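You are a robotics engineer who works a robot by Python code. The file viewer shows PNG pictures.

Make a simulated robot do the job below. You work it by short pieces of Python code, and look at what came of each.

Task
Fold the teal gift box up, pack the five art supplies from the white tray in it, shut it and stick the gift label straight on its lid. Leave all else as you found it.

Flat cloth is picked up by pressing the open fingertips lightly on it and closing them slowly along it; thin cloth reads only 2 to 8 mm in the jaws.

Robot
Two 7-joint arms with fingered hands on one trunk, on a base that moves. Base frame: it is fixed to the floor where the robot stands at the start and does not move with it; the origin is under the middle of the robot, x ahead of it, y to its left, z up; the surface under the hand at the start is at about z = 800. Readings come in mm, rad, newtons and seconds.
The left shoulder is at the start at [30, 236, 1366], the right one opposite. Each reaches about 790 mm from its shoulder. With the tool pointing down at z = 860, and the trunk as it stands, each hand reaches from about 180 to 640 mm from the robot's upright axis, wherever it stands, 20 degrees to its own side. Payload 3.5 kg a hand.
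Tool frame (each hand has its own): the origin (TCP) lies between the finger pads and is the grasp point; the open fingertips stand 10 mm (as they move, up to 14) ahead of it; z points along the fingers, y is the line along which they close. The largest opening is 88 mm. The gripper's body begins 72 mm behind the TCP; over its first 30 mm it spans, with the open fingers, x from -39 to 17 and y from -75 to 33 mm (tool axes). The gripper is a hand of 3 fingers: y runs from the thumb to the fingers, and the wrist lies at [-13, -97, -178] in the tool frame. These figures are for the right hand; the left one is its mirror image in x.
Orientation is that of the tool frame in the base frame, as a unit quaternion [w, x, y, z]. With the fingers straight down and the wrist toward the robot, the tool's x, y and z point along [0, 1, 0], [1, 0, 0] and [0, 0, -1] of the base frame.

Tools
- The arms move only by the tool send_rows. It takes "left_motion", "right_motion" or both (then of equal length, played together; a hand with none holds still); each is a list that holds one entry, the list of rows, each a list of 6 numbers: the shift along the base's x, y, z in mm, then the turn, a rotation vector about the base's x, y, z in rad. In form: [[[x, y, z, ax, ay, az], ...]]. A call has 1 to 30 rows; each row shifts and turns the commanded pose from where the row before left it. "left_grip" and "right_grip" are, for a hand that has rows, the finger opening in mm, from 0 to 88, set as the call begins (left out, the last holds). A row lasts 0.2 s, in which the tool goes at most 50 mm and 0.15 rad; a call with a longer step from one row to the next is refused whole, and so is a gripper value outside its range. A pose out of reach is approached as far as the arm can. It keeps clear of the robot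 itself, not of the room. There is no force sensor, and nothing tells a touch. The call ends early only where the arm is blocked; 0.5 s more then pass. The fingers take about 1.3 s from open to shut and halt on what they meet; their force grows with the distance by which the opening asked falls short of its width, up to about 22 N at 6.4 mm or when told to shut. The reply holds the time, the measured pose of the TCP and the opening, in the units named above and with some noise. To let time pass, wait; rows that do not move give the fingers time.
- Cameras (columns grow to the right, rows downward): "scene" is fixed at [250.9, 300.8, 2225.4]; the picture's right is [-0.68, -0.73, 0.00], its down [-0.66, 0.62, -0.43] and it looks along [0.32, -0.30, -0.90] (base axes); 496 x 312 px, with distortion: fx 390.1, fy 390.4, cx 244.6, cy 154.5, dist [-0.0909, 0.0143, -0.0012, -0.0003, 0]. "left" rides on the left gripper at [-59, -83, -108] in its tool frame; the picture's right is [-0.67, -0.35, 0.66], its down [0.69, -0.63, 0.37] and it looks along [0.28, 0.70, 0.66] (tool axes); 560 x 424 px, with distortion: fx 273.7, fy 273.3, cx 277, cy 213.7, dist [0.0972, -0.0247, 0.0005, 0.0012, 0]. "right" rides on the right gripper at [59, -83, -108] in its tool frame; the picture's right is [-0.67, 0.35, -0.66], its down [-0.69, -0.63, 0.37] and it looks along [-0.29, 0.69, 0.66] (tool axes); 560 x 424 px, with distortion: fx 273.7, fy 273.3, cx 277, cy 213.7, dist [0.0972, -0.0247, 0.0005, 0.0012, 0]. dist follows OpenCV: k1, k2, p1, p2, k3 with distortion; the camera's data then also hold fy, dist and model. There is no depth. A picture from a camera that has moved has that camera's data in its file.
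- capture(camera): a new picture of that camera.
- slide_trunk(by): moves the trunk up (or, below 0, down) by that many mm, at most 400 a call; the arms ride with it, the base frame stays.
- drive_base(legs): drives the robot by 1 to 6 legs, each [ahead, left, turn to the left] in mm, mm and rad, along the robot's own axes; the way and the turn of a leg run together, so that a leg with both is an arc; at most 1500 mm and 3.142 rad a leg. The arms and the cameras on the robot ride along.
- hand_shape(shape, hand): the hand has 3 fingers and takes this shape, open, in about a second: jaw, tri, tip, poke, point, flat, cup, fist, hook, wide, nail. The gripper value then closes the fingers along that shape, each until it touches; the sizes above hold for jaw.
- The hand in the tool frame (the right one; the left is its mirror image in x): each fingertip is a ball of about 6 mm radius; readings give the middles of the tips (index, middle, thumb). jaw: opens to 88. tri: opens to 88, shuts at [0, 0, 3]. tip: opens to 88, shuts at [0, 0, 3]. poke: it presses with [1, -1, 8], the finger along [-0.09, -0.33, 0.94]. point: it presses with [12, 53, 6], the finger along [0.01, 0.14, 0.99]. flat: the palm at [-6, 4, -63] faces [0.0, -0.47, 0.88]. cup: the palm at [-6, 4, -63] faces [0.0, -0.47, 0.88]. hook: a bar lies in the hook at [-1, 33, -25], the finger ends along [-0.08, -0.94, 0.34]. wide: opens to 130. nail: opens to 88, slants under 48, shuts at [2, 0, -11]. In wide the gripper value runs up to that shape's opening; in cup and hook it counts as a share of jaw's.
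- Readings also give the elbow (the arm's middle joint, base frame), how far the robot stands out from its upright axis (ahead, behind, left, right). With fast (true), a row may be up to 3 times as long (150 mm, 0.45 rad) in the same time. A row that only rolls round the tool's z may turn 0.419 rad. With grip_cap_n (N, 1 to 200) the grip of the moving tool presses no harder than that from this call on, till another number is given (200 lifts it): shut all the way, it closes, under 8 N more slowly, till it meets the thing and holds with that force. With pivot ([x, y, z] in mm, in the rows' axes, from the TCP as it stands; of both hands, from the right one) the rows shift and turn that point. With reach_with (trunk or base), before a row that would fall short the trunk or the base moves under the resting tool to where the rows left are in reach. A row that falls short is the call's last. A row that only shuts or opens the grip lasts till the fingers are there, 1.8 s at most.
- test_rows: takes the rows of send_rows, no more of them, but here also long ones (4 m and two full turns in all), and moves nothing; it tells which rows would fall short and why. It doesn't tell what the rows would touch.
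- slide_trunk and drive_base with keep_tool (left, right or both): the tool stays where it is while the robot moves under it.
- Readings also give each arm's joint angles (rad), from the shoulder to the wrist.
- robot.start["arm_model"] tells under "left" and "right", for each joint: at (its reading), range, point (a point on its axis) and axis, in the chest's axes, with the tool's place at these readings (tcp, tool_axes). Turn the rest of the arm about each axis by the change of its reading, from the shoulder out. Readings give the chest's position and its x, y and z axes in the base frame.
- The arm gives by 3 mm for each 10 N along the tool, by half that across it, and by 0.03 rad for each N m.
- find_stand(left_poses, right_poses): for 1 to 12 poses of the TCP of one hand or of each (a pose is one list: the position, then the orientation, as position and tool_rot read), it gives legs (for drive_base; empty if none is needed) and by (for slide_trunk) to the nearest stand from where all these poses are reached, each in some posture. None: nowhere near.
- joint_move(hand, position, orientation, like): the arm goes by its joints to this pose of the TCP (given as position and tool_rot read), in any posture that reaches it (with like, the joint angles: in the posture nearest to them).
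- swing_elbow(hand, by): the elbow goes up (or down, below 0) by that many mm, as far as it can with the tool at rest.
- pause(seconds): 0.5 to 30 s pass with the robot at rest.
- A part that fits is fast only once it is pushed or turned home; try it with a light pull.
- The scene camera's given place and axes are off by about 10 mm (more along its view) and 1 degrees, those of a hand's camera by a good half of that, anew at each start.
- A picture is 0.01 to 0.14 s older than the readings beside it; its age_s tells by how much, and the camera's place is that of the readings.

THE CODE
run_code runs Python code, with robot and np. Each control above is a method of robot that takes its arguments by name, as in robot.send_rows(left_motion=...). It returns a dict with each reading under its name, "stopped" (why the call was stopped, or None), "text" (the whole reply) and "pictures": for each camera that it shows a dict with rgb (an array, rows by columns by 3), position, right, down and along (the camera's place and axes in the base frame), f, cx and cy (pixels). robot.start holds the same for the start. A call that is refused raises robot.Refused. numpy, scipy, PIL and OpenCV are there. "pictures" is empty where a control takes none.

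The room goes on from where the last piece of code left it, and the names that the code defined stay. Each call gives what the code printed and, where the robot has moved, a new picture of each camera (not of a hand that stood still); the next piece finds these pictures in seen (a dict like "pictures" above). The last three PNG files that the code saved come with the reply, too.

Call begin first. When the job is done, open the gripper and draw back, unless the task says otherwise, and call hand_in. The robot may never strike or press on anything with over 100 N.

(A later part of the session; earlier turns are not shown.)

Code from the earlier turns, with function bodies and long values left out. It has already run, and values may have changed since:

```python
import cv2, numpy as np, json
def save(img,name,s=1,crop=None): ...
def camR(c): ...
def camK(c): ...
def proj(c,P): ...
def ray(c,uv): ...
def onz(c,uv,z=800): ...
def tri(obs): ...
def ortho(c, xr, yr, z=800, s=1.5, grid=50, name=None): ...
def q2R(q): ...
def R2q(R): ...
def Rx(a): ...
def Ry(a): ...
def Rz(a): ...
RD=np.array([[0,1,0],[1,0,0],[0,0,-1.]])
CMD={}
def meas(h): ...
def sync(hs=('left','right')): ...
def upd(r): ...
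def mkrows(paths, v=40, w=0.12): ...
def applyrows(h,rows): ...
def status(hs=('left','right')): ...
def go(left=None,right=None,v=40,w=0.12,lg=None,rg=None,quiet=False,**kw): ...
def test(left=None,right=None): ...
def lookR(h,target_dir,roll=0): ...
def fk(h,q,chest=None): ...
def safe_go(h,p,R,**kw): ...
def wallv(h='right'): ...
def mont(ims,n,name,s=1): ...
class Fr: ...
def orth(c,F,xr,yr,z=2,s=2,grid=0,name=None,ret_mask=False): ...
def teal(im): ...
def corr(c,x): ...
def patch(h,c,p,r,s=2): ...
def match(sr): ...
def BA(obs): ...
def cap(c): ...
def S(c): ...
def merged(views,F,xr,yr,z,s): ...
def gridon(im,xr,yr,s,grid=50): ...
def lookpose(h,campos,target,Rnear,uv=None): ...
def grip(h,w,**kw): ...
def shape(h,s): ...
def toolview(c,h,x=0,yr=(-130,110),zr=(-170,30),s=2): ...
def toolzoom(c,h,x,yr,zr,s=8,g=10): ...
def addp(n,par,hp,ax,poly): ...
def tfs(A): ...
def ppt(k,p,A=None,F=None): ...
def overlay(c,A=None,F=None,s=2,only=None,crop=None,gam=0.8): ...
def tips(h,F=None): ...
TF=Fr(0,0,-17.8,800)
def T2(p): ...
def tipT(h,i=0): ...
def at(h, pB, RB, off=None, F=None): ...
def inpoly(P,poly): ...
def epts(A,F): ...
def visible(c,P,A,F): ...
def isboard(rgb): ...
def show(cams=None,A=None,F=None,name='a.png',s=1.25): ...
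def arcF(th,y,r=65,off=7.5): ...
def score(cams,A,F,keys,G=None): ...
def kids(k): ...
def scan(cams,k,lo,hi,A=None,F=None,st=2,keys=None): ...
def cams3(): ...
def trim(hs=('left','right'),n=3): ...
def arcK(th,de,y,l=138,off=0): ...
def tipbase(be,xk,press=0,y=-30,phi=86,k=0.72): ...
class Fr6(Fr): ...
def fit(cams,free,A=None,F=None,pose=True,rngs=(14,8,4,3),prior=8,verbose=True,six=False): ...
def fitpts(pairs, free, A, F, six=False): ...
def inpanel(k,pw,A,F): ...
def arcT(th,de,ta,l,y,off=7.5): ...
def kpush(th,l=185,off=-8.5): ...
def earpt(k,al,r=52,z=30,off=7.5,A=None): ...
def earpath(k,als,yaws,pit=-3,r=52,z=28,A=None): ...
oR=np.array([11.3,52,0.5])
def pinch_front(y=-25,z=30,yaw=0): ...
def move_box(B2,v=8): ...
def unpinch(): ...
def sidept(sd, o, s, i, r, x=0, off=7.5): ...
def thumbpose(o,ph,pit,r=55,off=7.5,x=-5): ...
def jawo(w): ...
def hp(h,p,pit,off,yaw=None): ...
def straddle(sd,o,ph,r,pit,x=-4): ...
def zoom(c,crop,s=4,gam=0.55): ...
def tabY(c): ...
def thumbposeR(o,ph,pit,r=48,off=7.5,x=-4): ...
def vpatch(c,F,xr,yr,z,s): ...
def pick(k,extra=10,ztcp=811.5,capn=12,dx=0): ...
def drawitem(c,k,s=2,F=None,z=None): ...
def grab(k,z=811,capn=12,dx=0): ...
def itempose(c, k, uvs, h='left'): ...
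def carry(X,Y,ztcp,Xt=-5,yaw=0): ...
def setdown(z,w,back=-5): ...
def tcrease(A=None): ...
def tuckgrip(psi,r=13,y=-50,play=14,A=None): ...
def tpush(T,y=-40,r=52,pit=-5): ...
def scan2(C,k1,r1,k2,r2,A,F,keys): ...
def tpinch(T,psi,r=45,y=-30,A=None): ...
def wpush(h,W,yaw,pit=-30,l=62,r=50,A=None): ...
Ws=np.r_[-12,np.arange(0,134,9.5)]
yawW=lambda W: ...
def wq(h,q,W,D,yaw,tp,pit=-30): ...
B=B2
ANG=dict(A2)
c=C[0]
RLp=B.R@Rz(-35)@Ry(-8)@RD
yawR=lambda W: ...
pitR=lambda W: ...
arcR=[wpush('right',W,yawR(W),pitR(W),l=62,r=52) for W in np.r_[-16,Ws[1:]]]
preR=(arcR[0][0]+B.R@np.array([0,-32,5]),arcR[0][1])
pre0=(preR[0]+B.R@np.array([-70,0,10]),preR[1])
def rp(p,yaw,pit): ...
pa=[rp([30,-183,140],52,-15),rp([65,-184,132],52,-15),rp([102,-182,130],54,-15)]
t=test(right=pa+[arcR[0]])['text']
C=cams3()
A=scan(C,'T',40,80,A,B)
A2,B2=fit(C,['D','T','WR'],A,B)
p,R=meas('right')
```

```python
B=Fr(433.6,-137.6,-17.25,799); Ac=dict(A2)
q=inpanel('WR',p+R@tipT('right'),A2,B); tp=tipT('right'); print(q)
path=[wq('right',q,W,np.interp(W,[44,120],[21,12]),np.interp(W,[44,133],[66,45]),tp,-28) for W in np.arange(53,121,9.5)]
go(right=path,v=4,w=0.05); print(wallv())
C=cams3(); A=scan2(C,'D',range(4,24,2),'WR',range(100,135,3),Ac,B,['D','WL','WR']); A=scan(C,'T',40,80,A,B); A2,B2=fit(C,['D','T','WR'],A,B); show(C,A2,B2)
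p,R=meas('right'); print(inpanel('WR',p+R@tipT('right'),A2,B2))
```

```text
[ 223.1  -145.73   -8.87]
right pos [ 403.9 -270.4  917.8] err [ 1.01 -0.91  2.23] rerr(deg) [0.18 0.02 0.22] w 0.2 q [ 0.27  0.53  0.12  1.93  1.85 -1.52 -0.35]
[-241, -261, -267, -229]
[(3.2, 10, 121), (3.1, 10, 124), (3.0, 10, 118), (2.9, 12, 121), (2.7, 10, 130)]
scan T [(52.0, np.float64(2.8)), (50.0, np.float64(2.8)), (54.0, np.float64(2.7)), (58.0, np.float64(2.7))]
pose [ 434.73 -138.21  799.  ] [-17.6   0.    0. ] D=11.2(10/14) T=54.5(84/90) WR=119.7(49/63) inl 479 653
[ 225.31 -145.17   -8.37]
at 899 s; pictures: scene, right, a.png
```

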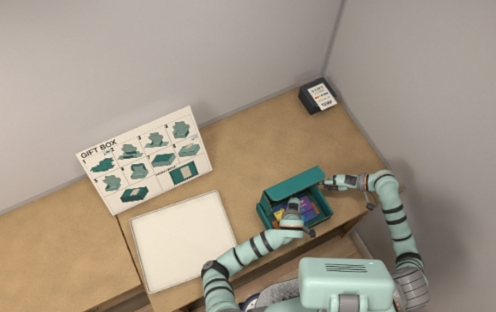

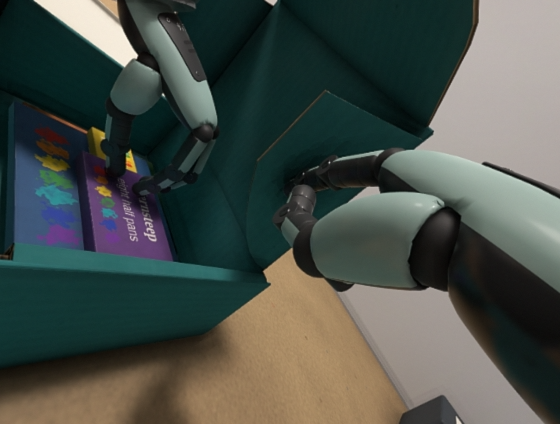

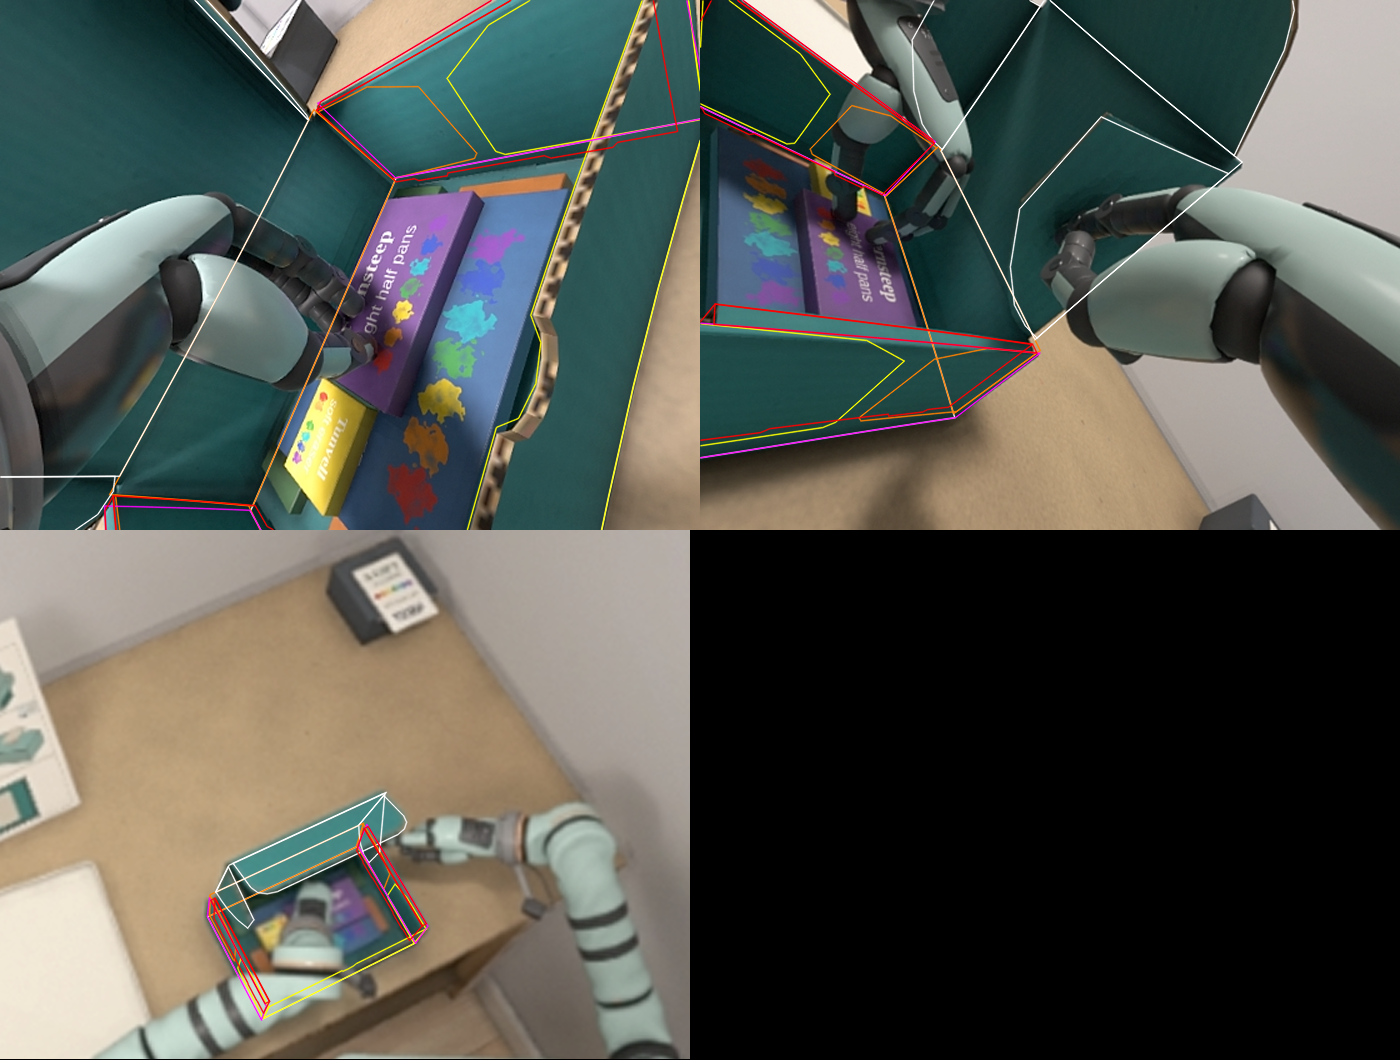

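```python
go(right=[wq('right',q,W,D,y,tp,-28) for W,D,y in [(125,12,47),(130,11.5,45)]],v=3,w=0.05)
C=cams3(); A=dict(A2); A.update(WR=129); A2,B2=fit(C,['D','T','WR'],A,B)
go(right=[wq('right',q,W,D,y,tp,-28) for W,D,y in [(120,11,47),(110,10,49),(100,9,51),(90,9,52),(80,9,53),(66,9,54)]],v=4,w=0.05)
go(right=rp([-30,-135,170],35,-20),v=12); print(wallv())
C=cams3(); A=dict(A2); A.update(D=9); A=scan(C,'WR',76,106,A,B); A2,B2=fit(C,['D','T','WR','WL'],A,B); show(C,A2,B2)
```

```text
right pos [ 408.9 -262.2  918. ] err [ 2.43 -0.26  1.54] rerr(deg) [ 0.34 -0.09  0.08] w 80.6 q [ 0.25  0.5   0.11  1.98  1.76 -1.47 -0.29]
pose [ 434.02 -139.81  799.  ] [-17.5   0.    0. ] D=8.6(9/10) T=56.5(86/89) WR=130.3(50/59) inl 483 633
right pos [ 406.6 -311.6  918.8] err [ 1.79 -0.98  0.05] rerr(deg) [ 0.27  0.08 -0.08] w 80.6 q [ 0.36  0.62  0.13  1.72  2.06 -1.61 -0.48]
right pos [ 323.  -282.7  952.8] err [1.34 0.64 1.12] rerr(deg) [ 0.18  0.09 -0.13] w 80.6 q [ 0.06  0.72  0.26  2.27  1.75 -1.49  0.04]
[-282, -292, -267, -240]
scan WR [(88.0, np.float64(3.6)), (86.0, np.float64(3.5)), (84.0, np.float64(3.5)), (90.0, np.float64(3.4))]
pose [ 434.36 -137.73  799.  ] [-17.3   0.    0. ] D=8.1(13/19) T=58.0(82/94) WR=89.0(37/66) WL=91.7(56/60) inl 528 729
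at 906 s; pictures: scene, right, a.png
```

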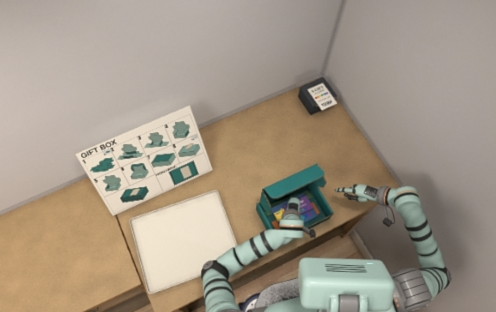

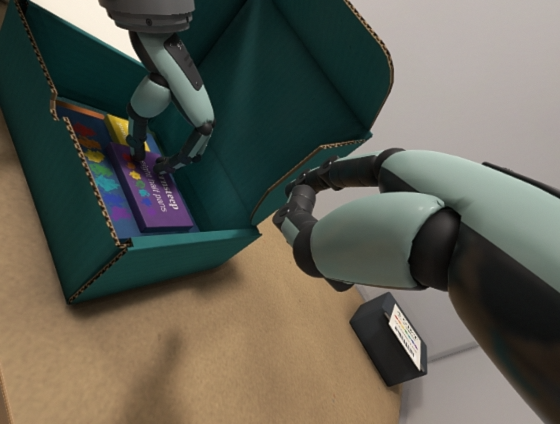

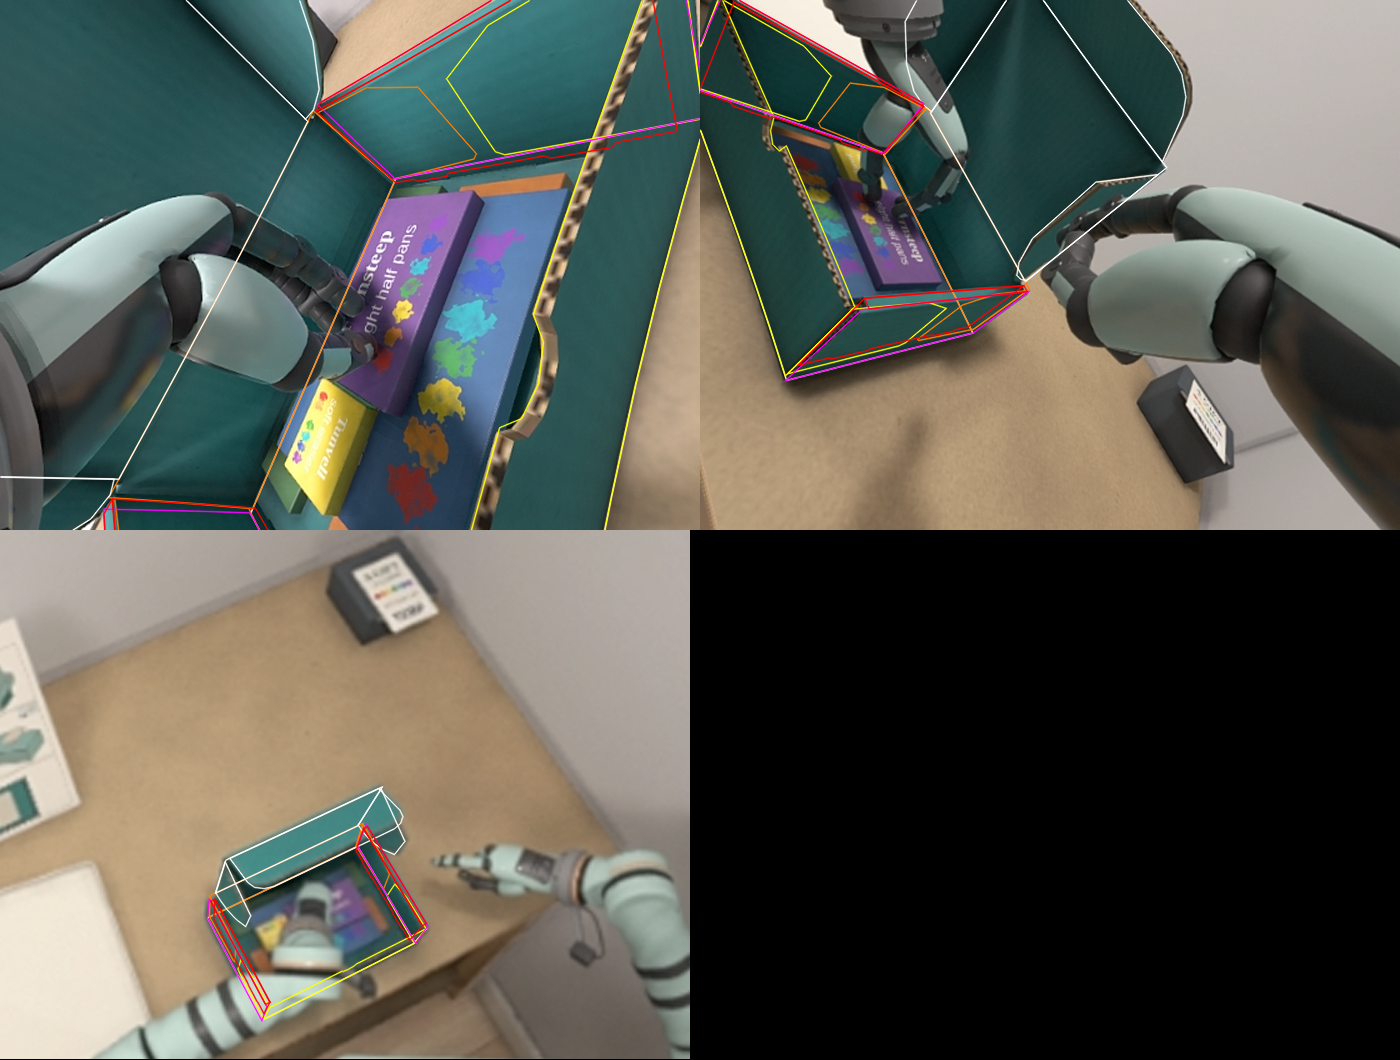

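```python
go(right=wq('right',q,70,9,54,tp,-28),v=12)
go(right=[wq('right',q,W,D,y,tp,-28) for W,D,y in [(80,9,53),(90,9,52),(100,10,51),(110,11,49),(120,11.5,47),(127,11.5,46),(133.5,11.5,45)]],v=4,w=0.05)
go(right=[wq('right',q,W,D,y,tp,-28) for W,D,y in [(120,11,47),(110,10,49),(100,9,51),(90,9,52),(80,9,53),(66,9,54)]],v=4,w=0.05)
go(right=rp([-30,-135,170],35,-20),v=12); print(wallv())
C=cams3(); A=scan(C,'WR',76,106,A2,B); A2,B2=fit(C,['D','T','WR','WL'],A,B); show(C,A2,B2)
```

```text
right pos [ 405.6 -309.1  919.2] err [ 1.63 -1.24  0.61] rerr(deg) [-0.12  0.12  0.01] w 80.6 q [ 0.36  0.62  0.13  1.73  2.05 -1.61 -0.47]
right pos [ 409.1 -260.2  917.4] err [0.8  0.   0.76] rerr(deg) [0.26 0.25 0.06] w 0.0 q [ 0.25  0.52  0.09  1.98  1.75 -1.44 -0.29]
right pos [ 406.6 -311.4  920.1] err [ 1.79 -0.78  1.35] rerr(deg) [ 0.13  0.3  -0.18] w 0.0 q [ 0.36  0.63  0.12  1.72  2.06 -1.6  -0.47]
right pos [ 324.3 -283.8  952.6] err [ 2.64 -0.46  0.92] rerr(deg) [ 0.22 -0.08 -0.2 ] w 0.0 q [ 0.05  0.74  0.25  2.27  1.75 -1.47  0.03]
[-285, -294, -267, -240]
scan WR [(94.0, np.float64(3.3)), (96.0, np.float64(3.3)), (92.0, np.float64(3.3)), (90.0, np.float64(3.2))]
pose [ 433.29 -137.79  799.  ] [-17.2   0.    0. ] D=7.9(15/23) T=57.8(89/94) WR=95.6(38/66) WL=95.9(48/58) inl 481 710
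at 917 s; pictures: scene, right, a.png
```

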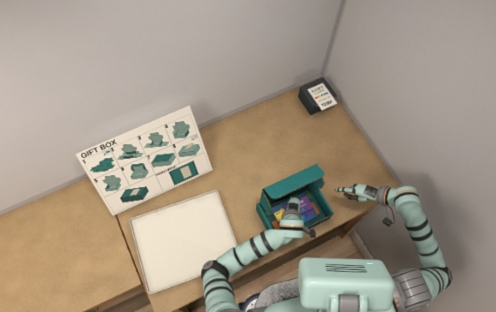

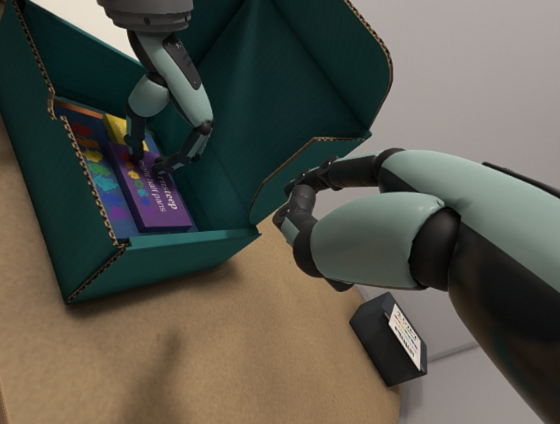

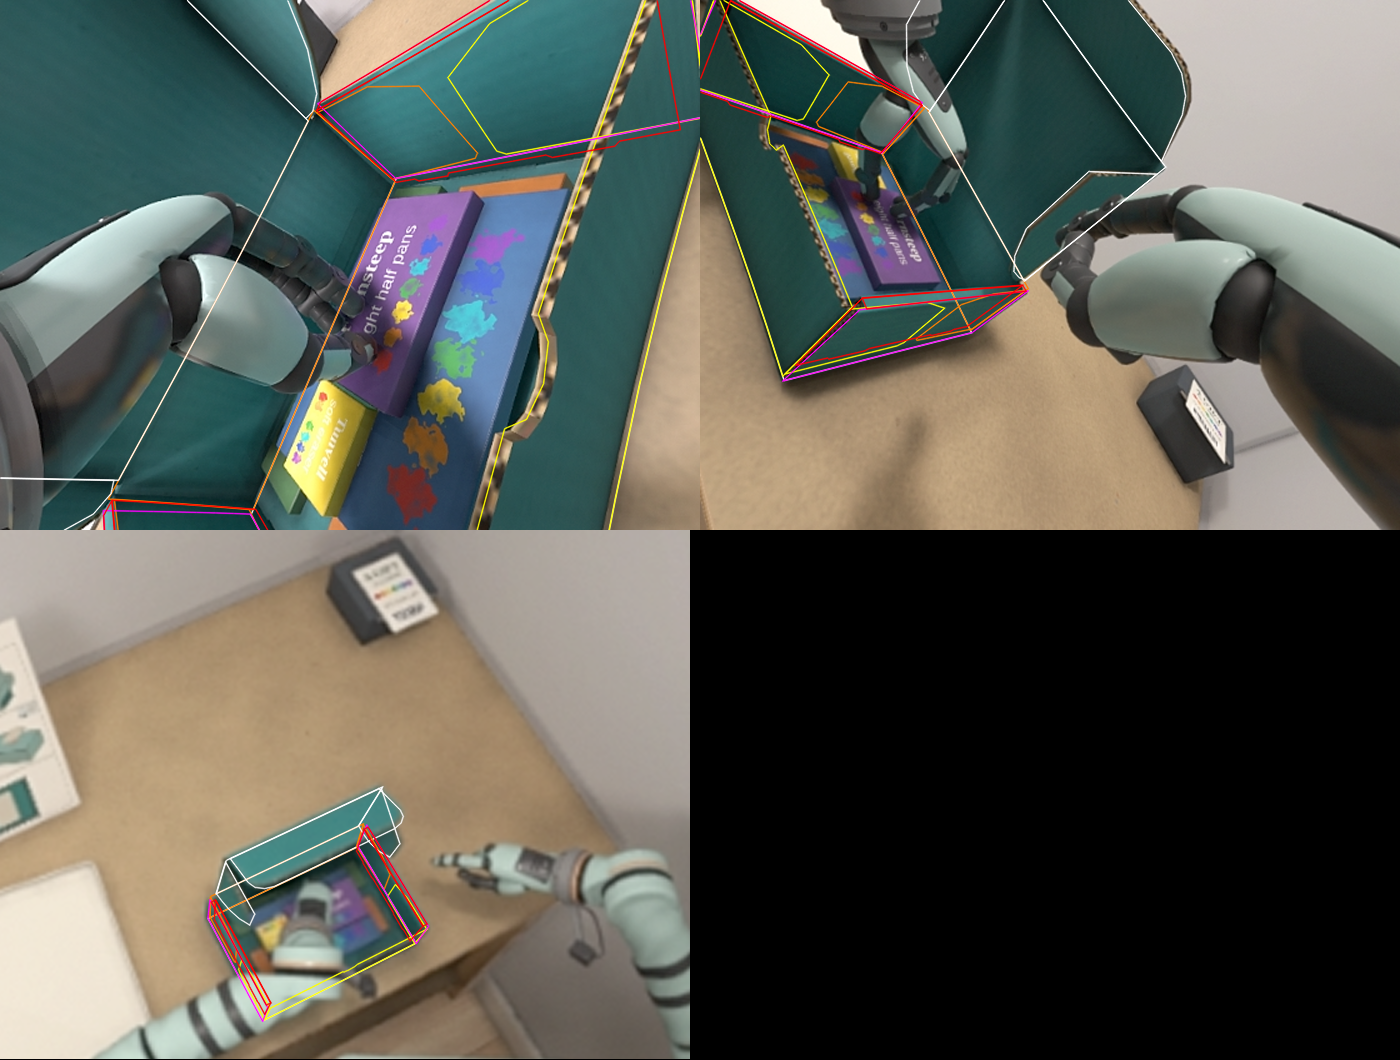

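```python
B=Fr(433.8,-137.7,-17.3,799); ANG=dict(A2)
p,R=CMD['left']
go(left=[(B.w([10,0,58]),R),(B.w([-10,5,105]),B.R@Rz(-45)@Ry(-8)@RD)],v=10)
r=upd(robot.drive_base(legs=[[-88,-18,0]],keep_tool='both')); print(r['text'][-60:],TF.l([r['robot x, y, heading'][0],r['robot x, y, heading'][1],800]))
trim(); status(); print(wallv())
grip('left',0)
RA=Rz(-55)@Ry(-8)@RD
path=[(B.w([-55,30,140]),B.R@RA),(B.w([-70,40,200]),B.R@RA),(B.w([-55,40,285]),B.R@RA),(B.w([40,35,285]),B.R@RA)]
t=test(left=path)['text']; print(t[:300])
if 'every row' in t: go(left=path,v=15)
C=cams3(); A2,B2=fit(C,['D','T','WR','WL'],ANG,B); show(C,A2,B2)
```

```text
left pos [ 426.  -129.7  905. ] err [0.26 0.25 1.  ] rerr(deg) [-0.   -0.14  0.16] w 9.6 q [ 0.82  0.25 -0.92  2.03  0.81 -1.85  1.35]
0.1202], [0.4947, 0.8691, 0.0009], [0.104, -0.0603, 0.9927]] [-28.8  163.63   0.  ]
left pos [ 426.6 -128.2  902.9] err [-0.  0.  0.] rerr(deg) [ 0.  0. -0.] w 9.6 q [ 0.93  0.32 -0.83  1.78  0.86 -1.58  1.12]
right pos [ 325.  -283.9  950.6] err [0. 0. 0.] rerr(deg) [ 0. -0.  0.] w 0.0 q [ 0.34  0.69  0.09  2.    1.66 -1.47  0.01]
[-283, -292, -268, -241]
left w 0.0 [[-4.2, 3.0, 4.3], [9.0, 3.0, 3.5], [0.3, -4.7, 2.6]]
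every row is in reach
left fingertips at the last pose, as now bent (base frame): [[479.0, -121.0, 1081.0], [492.0, -117.0, 1082.0], [481.0, -112.0, 1081.0]]
left pos [ 481.9 -115.3 1084.9] err [-0.5   0.88  0.9 ] rerr(deg) [ 0.34  0.01 -0.17] w 0.0 q [ 1.26  0.45 -0.55  1.71  1.46 -1.81  0.94]
pose [ 434.05 -137.18  799.  ] [-17.3   0.    0. ] D=6.4(3/3) T=58.2(110/123) WR=95.9(47/80) WL=88.2(30/45) inl 517 751
at 929 s; pictures: scene, left, a.png
```

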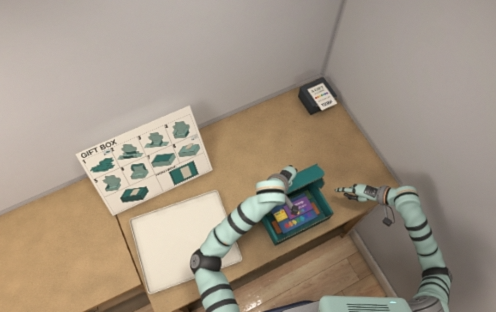

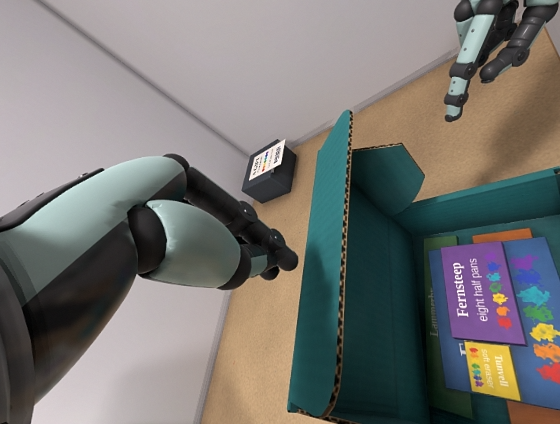

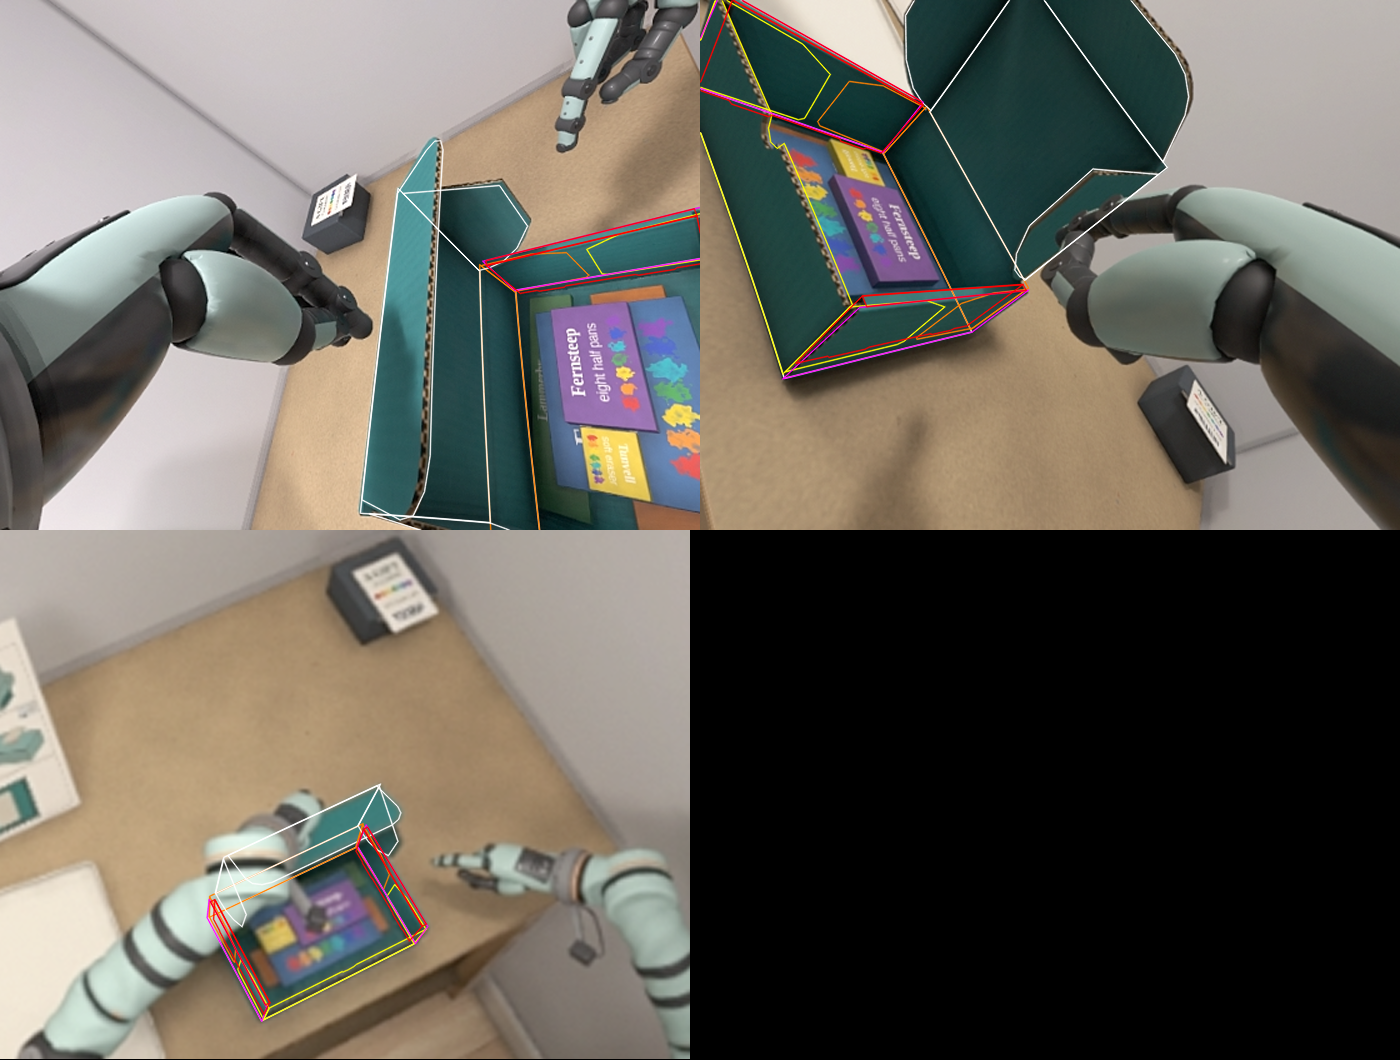

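```python
B=B2; ANG=dict(A2); ANG.update(WL=93)
oS=np.array([1,0,3.5])
def lA(D,T,r=24,off=9.5,y=35): return at('left',arcT(ANG['K'],D,T,149+r,y,off),RA,oS)
path=[lA(6.4,58,off=18),lA(6.4,58)]+[lA(D,np.interp(D,[6,25],[58,65])) for D in np.arange(9,31,3)]
print(test(left=path+[lA(52,65)])['text'][:200])
go(left=path[0],v=10); go(left=path[1:],v=5)
C=cams3(); A=scan2(C,'D',range(18,42,3),'T',range(52,80,4),ANG,B,['D','T','WL','WR']); A2,B2=fit(C,['D','T','WR'],A,B); show(C,A2,B2)
print([np.round(inpanel('T',B.w(x),A2,B2),1) for x in tips('left',B)])
```

```text
every row is in reach
left fingertips at the last pose, as now bent (base frame): [[384.0, -85.0, 976.0], [400.0, -87.0, 975.0], [392.0, -92.0, 980.0]]
left pos [ 501.4 -121.9 1057.8] err [-0.07 -0.17  2.12] rerr(deg) [ 0.32  0.12 -0.15] w 0.0 q [ 1.22  0.43 -0.55  1.64  1.39 -1.72  0.83]
left pos [ 433.8 -100.9 1023.1] err [-0.03 -0.27  1.64] rerr(deg) [ 0.23 -0.01 -0.14] w 0.0 q [ 1.09  0.43 -0.63  1.92  1.32 -1.81  1.05]
[(8.8, 30, 60), (8.3, 30, 64), (5.9, 30, 56), (5.4, 30, 72), (5.4, 30, 68)]
pose [ 434.77 -137.3   799.  ] [-17.4   0.    0. ] D=29.3(30/35) T=66.6(72/122) WR=93.4(42/69) inl 513 750
[array([335.1,  35.3, -13.5]), array([321.2,  38.4, -11.8]), array([325.8,  29.5, -15.9])]
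at 935 s; pictures: scene, left, a.png
```

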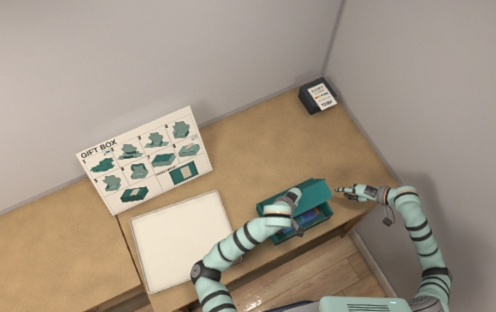

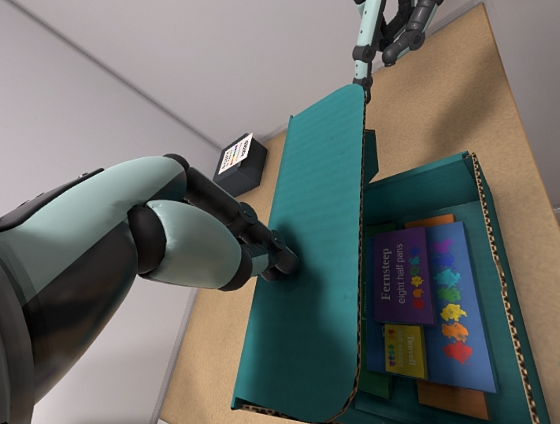

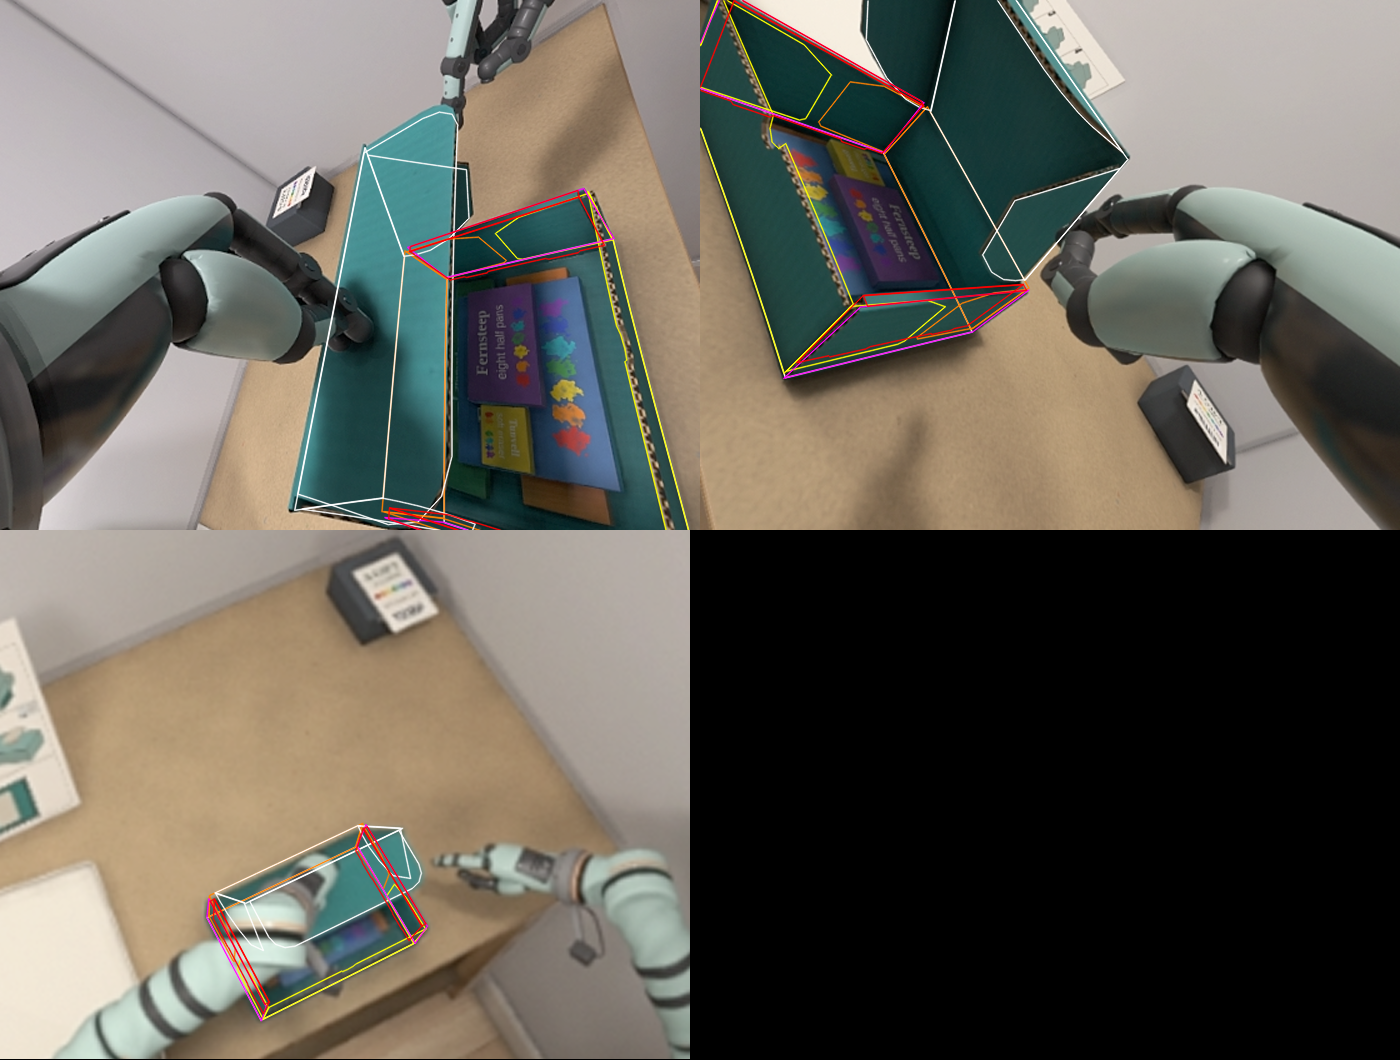

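```python
go(left=[lA(D,65) for D in np.arange(33,53,3.1)],v=5)
C=cams3(); A=scan2(C,'D',range(42,62,3),'T',range(52,80,4),ANG,B,['D','T','WL','WR']); A2,B2=fit(C,['D','T','WR'],A,B); show(C,A2,B2)
print([np.round(inpanel('T',B.w(x),A2,B2),1) for x in tips('left',B)])
```

```text
left pos [390.6 -87.  979.3] err [ 0.54 -0.02  1.37] rerr(deg) [ 0.58 -0.07 -0.13] w 0.0 q [ 0.97  0.41 -0.72  2.06  1.19 -1.82  1.14]
[(5.6, 54, 60), (5.3, 54, 56), (5.1, 54, 52), (4.5, 54, 68), (4.5, 54, 64)]
pose [ 434.02 -137.76  799.  ] [-17.6   0.    0. ] D=52.3(24/30) T=69.5(65/130) WR=95.8(37/58) inl 440 605
[array([327.5,  36.1, -19. ]), array([316.8,  41.1, -12.3]), array([318.1,  30.3, -17.1])]
at 938 s; pictures: scene, left, a.png
```

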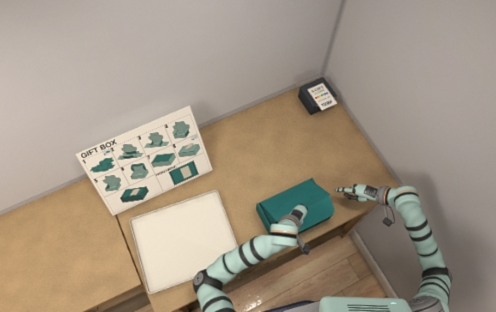

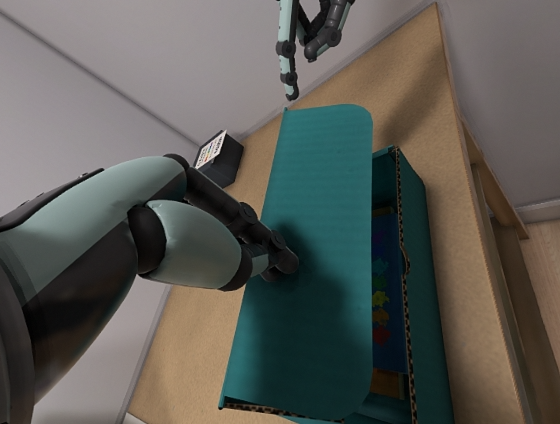

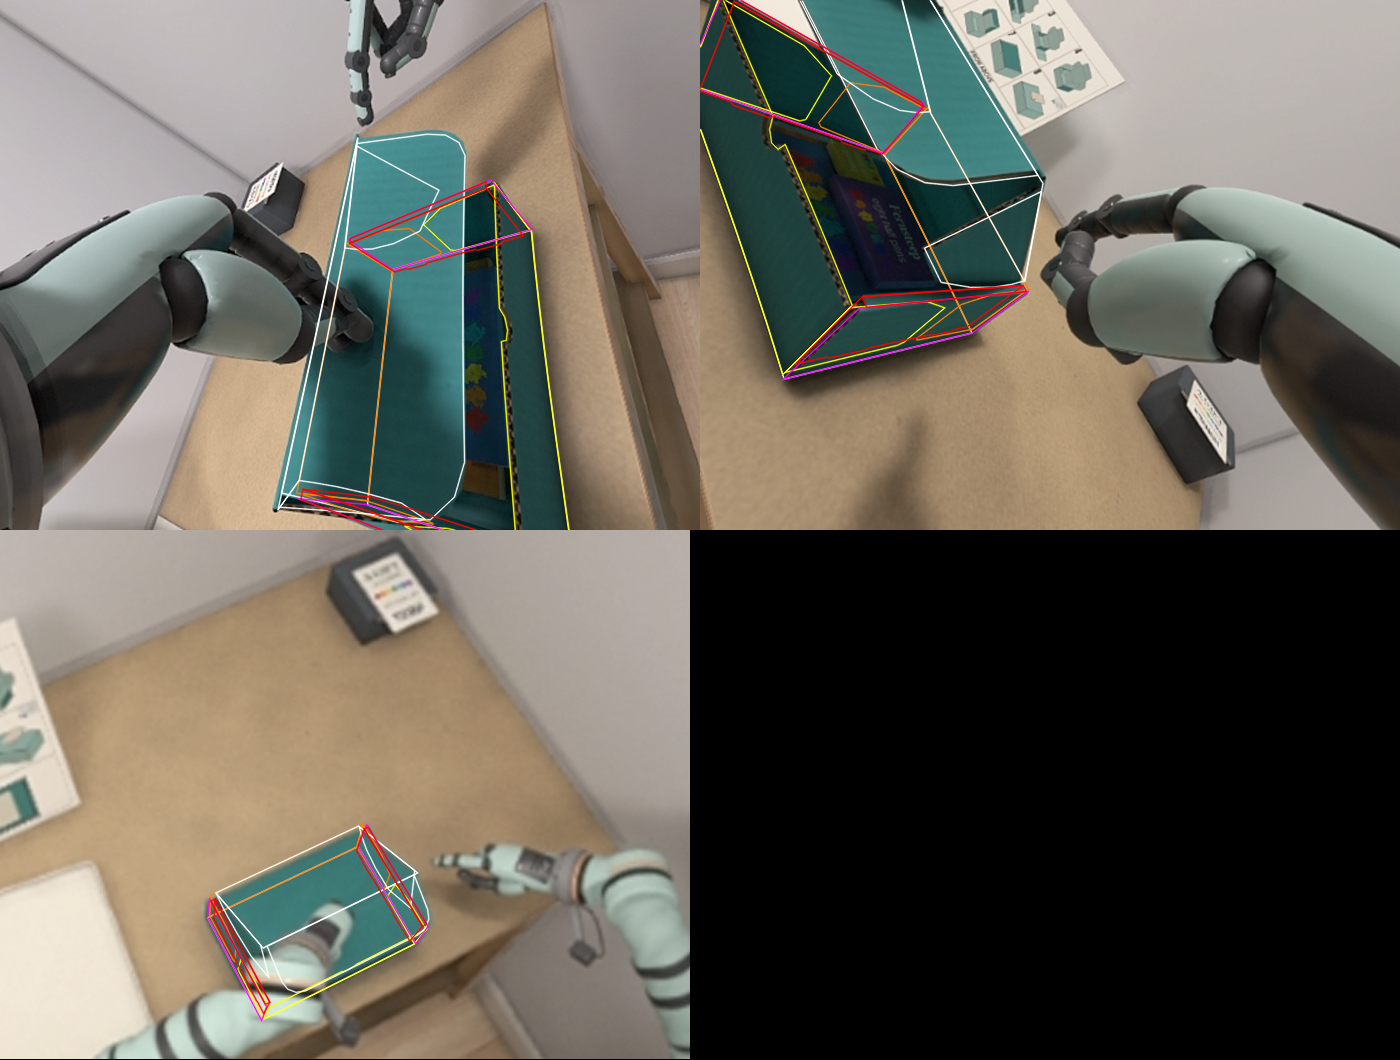

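```python
B=Fr(434.2,-137.6,-17.4,799); ANG=dict(A2); ANG.update(WR=95)
RB_=Rz(58)@Ry(-6)@RD; oR2=tipT('right'); print(oR2)
def rB(D,l=120,off=9,y=-50): return at('right',arcT(ANG['K'],D,0,l,y,off),RB_,oR2)
p,R=CMD['right']
w1=at('right',[-25,-135,205],Rz(50)@Ry(-12)@RD,oR2); w2=at('right',[5,-55,205],RB_,oR2)
path=[w1,w2,rB(52.3,off=24)]
t=test(right=path+[rB(53),rB(70),rB(93)])['text']; print(t[:300])
if 'every row' in t:
    for x in path:
        go(right=x,v=15); print(wallv())
    go(right=[rB(52.3,off=12),rB(54)],v=3)
C=cams3(); A2,B2=fit(C,['D','T'],ANG,B); show(C,A2,B2)
print([np.round(inpanel('D',B.w(x),A2,B2),1) for x in tips('right',B)])
```

```text
[12.6 52.8 -0.2]
every row is in reach
right fingertips at the last pose, as now bent (base frame): [[381.0, -173.0, 887.0], [346.0, -230.0, 929.0], [357.0, -190.0, 906.0]]
right pos [ 332.9 -298.2  994.5] err [-0.39 -0.84  1.67] rerr(deg) [-0.02 -0.1   0.09] w 0.0 q [ 0.6   0.88 -0.04  1.8   2.02 -1.69 -0.05]
[-319, -324, -288, -257]
right pos [ 389.4 -234.9  999.9] err [-1.47  0.4   1.62] rerr(deg) [-0.01 -0.41  0.26] w 0.0 q [ 0.85  0.77 -0.28  1.72  1.98 -1.76  0.04]
[-289, -276, -207, -175]
right pos [ 392.5 -229.4  969.1] err [-1.19  1.55  1.88] rerr(deg) [ 0.15 -0.34  0.16] w 0.0 q [ 0.8   0.71 -0.27  1.7   1.9  -1.74 -0.01]
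[-279, -267, -203, -171]
right pos [ 381.9 -226.9  955.2] err [-0.01  0.36  1.85] rerr(deg) [ 0.15 -0.34  0.16] w 0.0 q [ 0.74  0.72 -0.27  1.75  1.88 -1.72 -0.02]
pose [ 433.11 -137.88  799.  ] [-17.1   0.    0. ] D=54.2(45/67) T=58.0(82/108) inl 422 579
[array([273.5, -49. , -11.5]), array([ 312.6, -113.9,  -32.3]), array([299.1, -72.9, -15.9])]
at 944 s; pictures: scene, right, a.png
```

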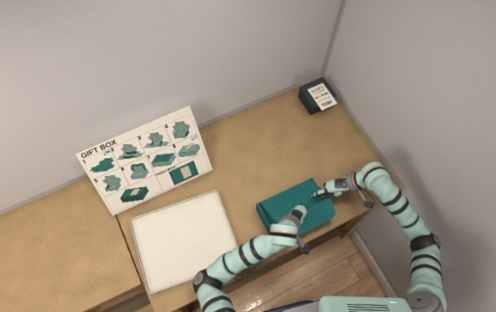

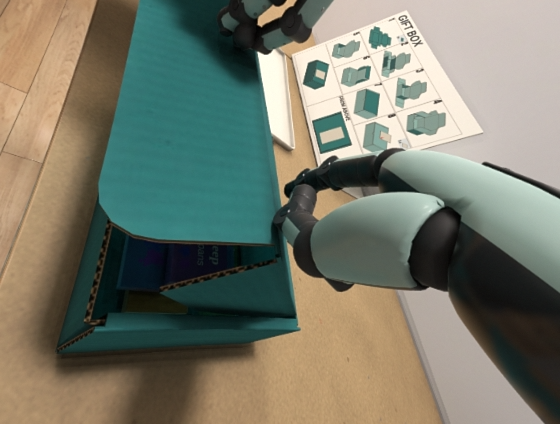

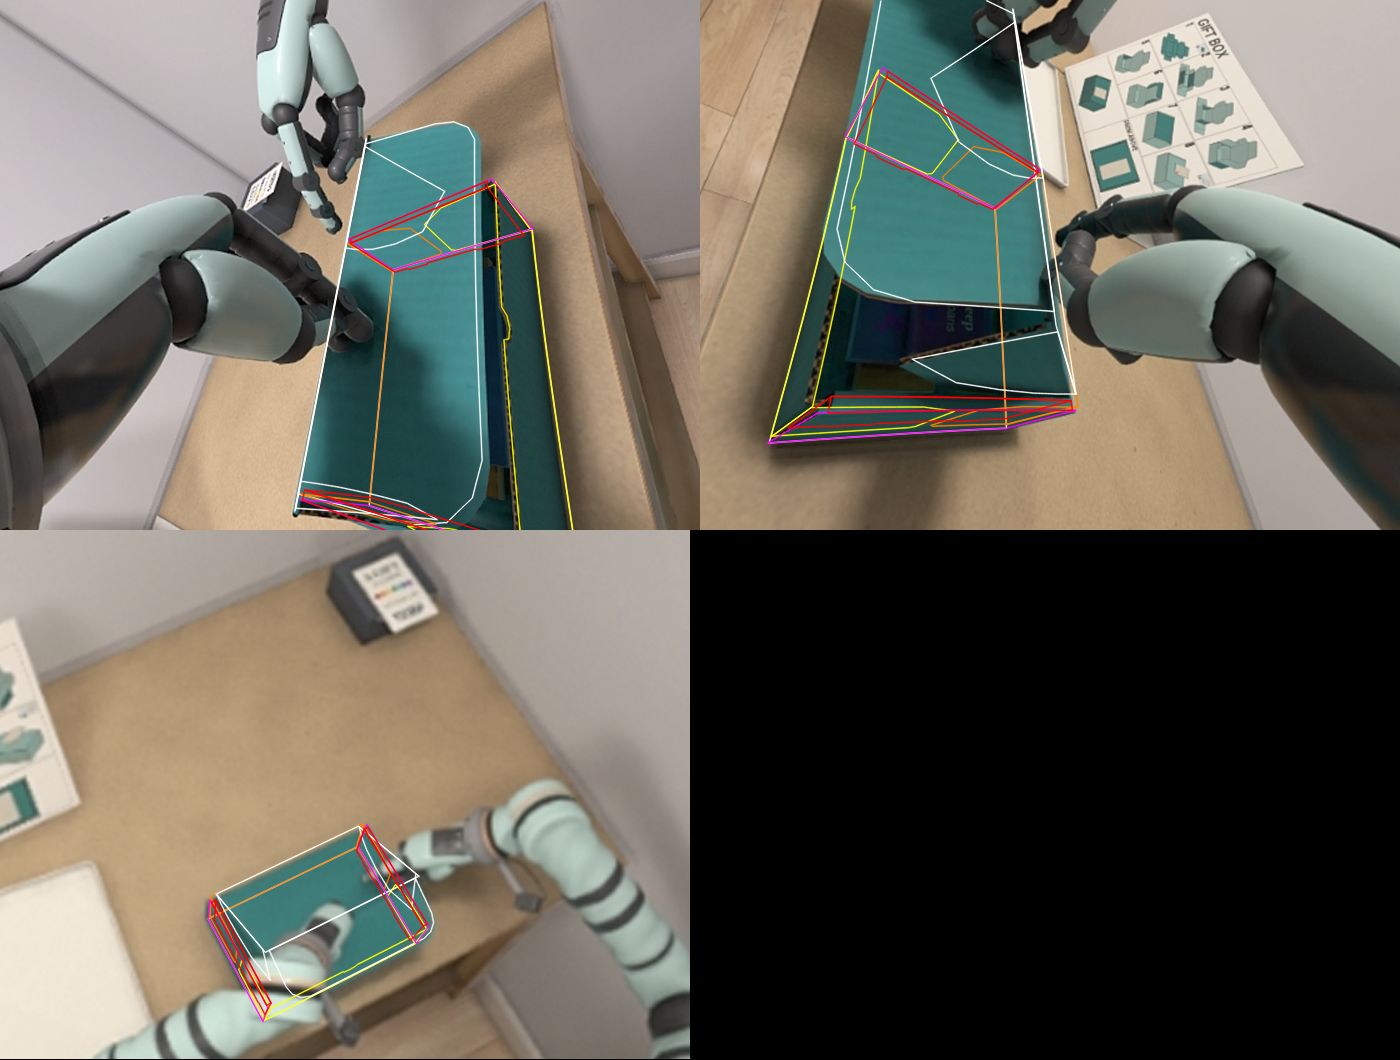

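```python
p,R=CMD['left']
go(left=[(p+[0,0,20],R),(B.w([-100,90,215]),B.R@Rz(-50)@Ry(-20)@RD)],v=12)
grip('left',88); shape('left','point')
robot.pause(seconds=0.5); trim(['left']); oL2=tipT('left'); print(oL2)
def lT(D,T,r=55,off=10,y=25,pit=-25,yaw=-50): return at('left',arcT(ANG['K'],D,T,149+r,y,off),Rz(yaw)@Ry(pit)@RD,oL2)
pathB=[lT(54,T) for T in np.arange(58,104,5)]
pathC=[lT(D,T,r) for D,T,r in [(58,103,54),(62,103,51),(66,103,46),(69,102,42),(72,100,37)]]
t=test(left=[lT(54,58,off=30)]+pathB+pathC)['text']; print(t[:300])
if 'every row' in t: go(left=[lT(54,58,off=30),lT(54,58,off=15)],v=10)
C=cams3(); A2,B2=fit(C,['D','T'],A2,B); show(C,A2,B2)
```

```text
left pos [ 366.1  -22.  1014.3] err [ 0.41 -0.19  0.3 ] rerr(deg) [0.15 0.03 0.  ] w 0.0 q [ 0.82  0.52 -0.68  2.46  1.05 -1.9   1.33]
left w 81.4 [[-5.1, 45.3, 2.9], [9.1, 51.1, 2.4], [-0.1, -49.9, 1.2]]
left point None 0.1 [[-11.3, 54.0, -1.0], [7.8, -6.3, -44.9], [-16.0, 27.8, -23.3]]
[-11.3  54.   -1. ]
every row is in reach
left fingertips at the last pose, as now bent (base frame): [[370.0, -90.0, 894.0], [359.0, -15.0, 914.0], [353.0, -61.0, 904.0]]
left pos [346.5 -35.7 943.6] err [-0.12  1.7   0.26] rerr(deg) [-0.02  0.18  0.05] w 80.6 q [ 0.61  0.51 -0.88  2.4   0.55 -1.55  1.18]
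pose [ 432.54 -136.77  799.  ] [-16.5   0.    0. ] D=54.2(31/51) T=65.0(104/142) inl 539 794
at 956 s; pictures: scene, left, a.png
```

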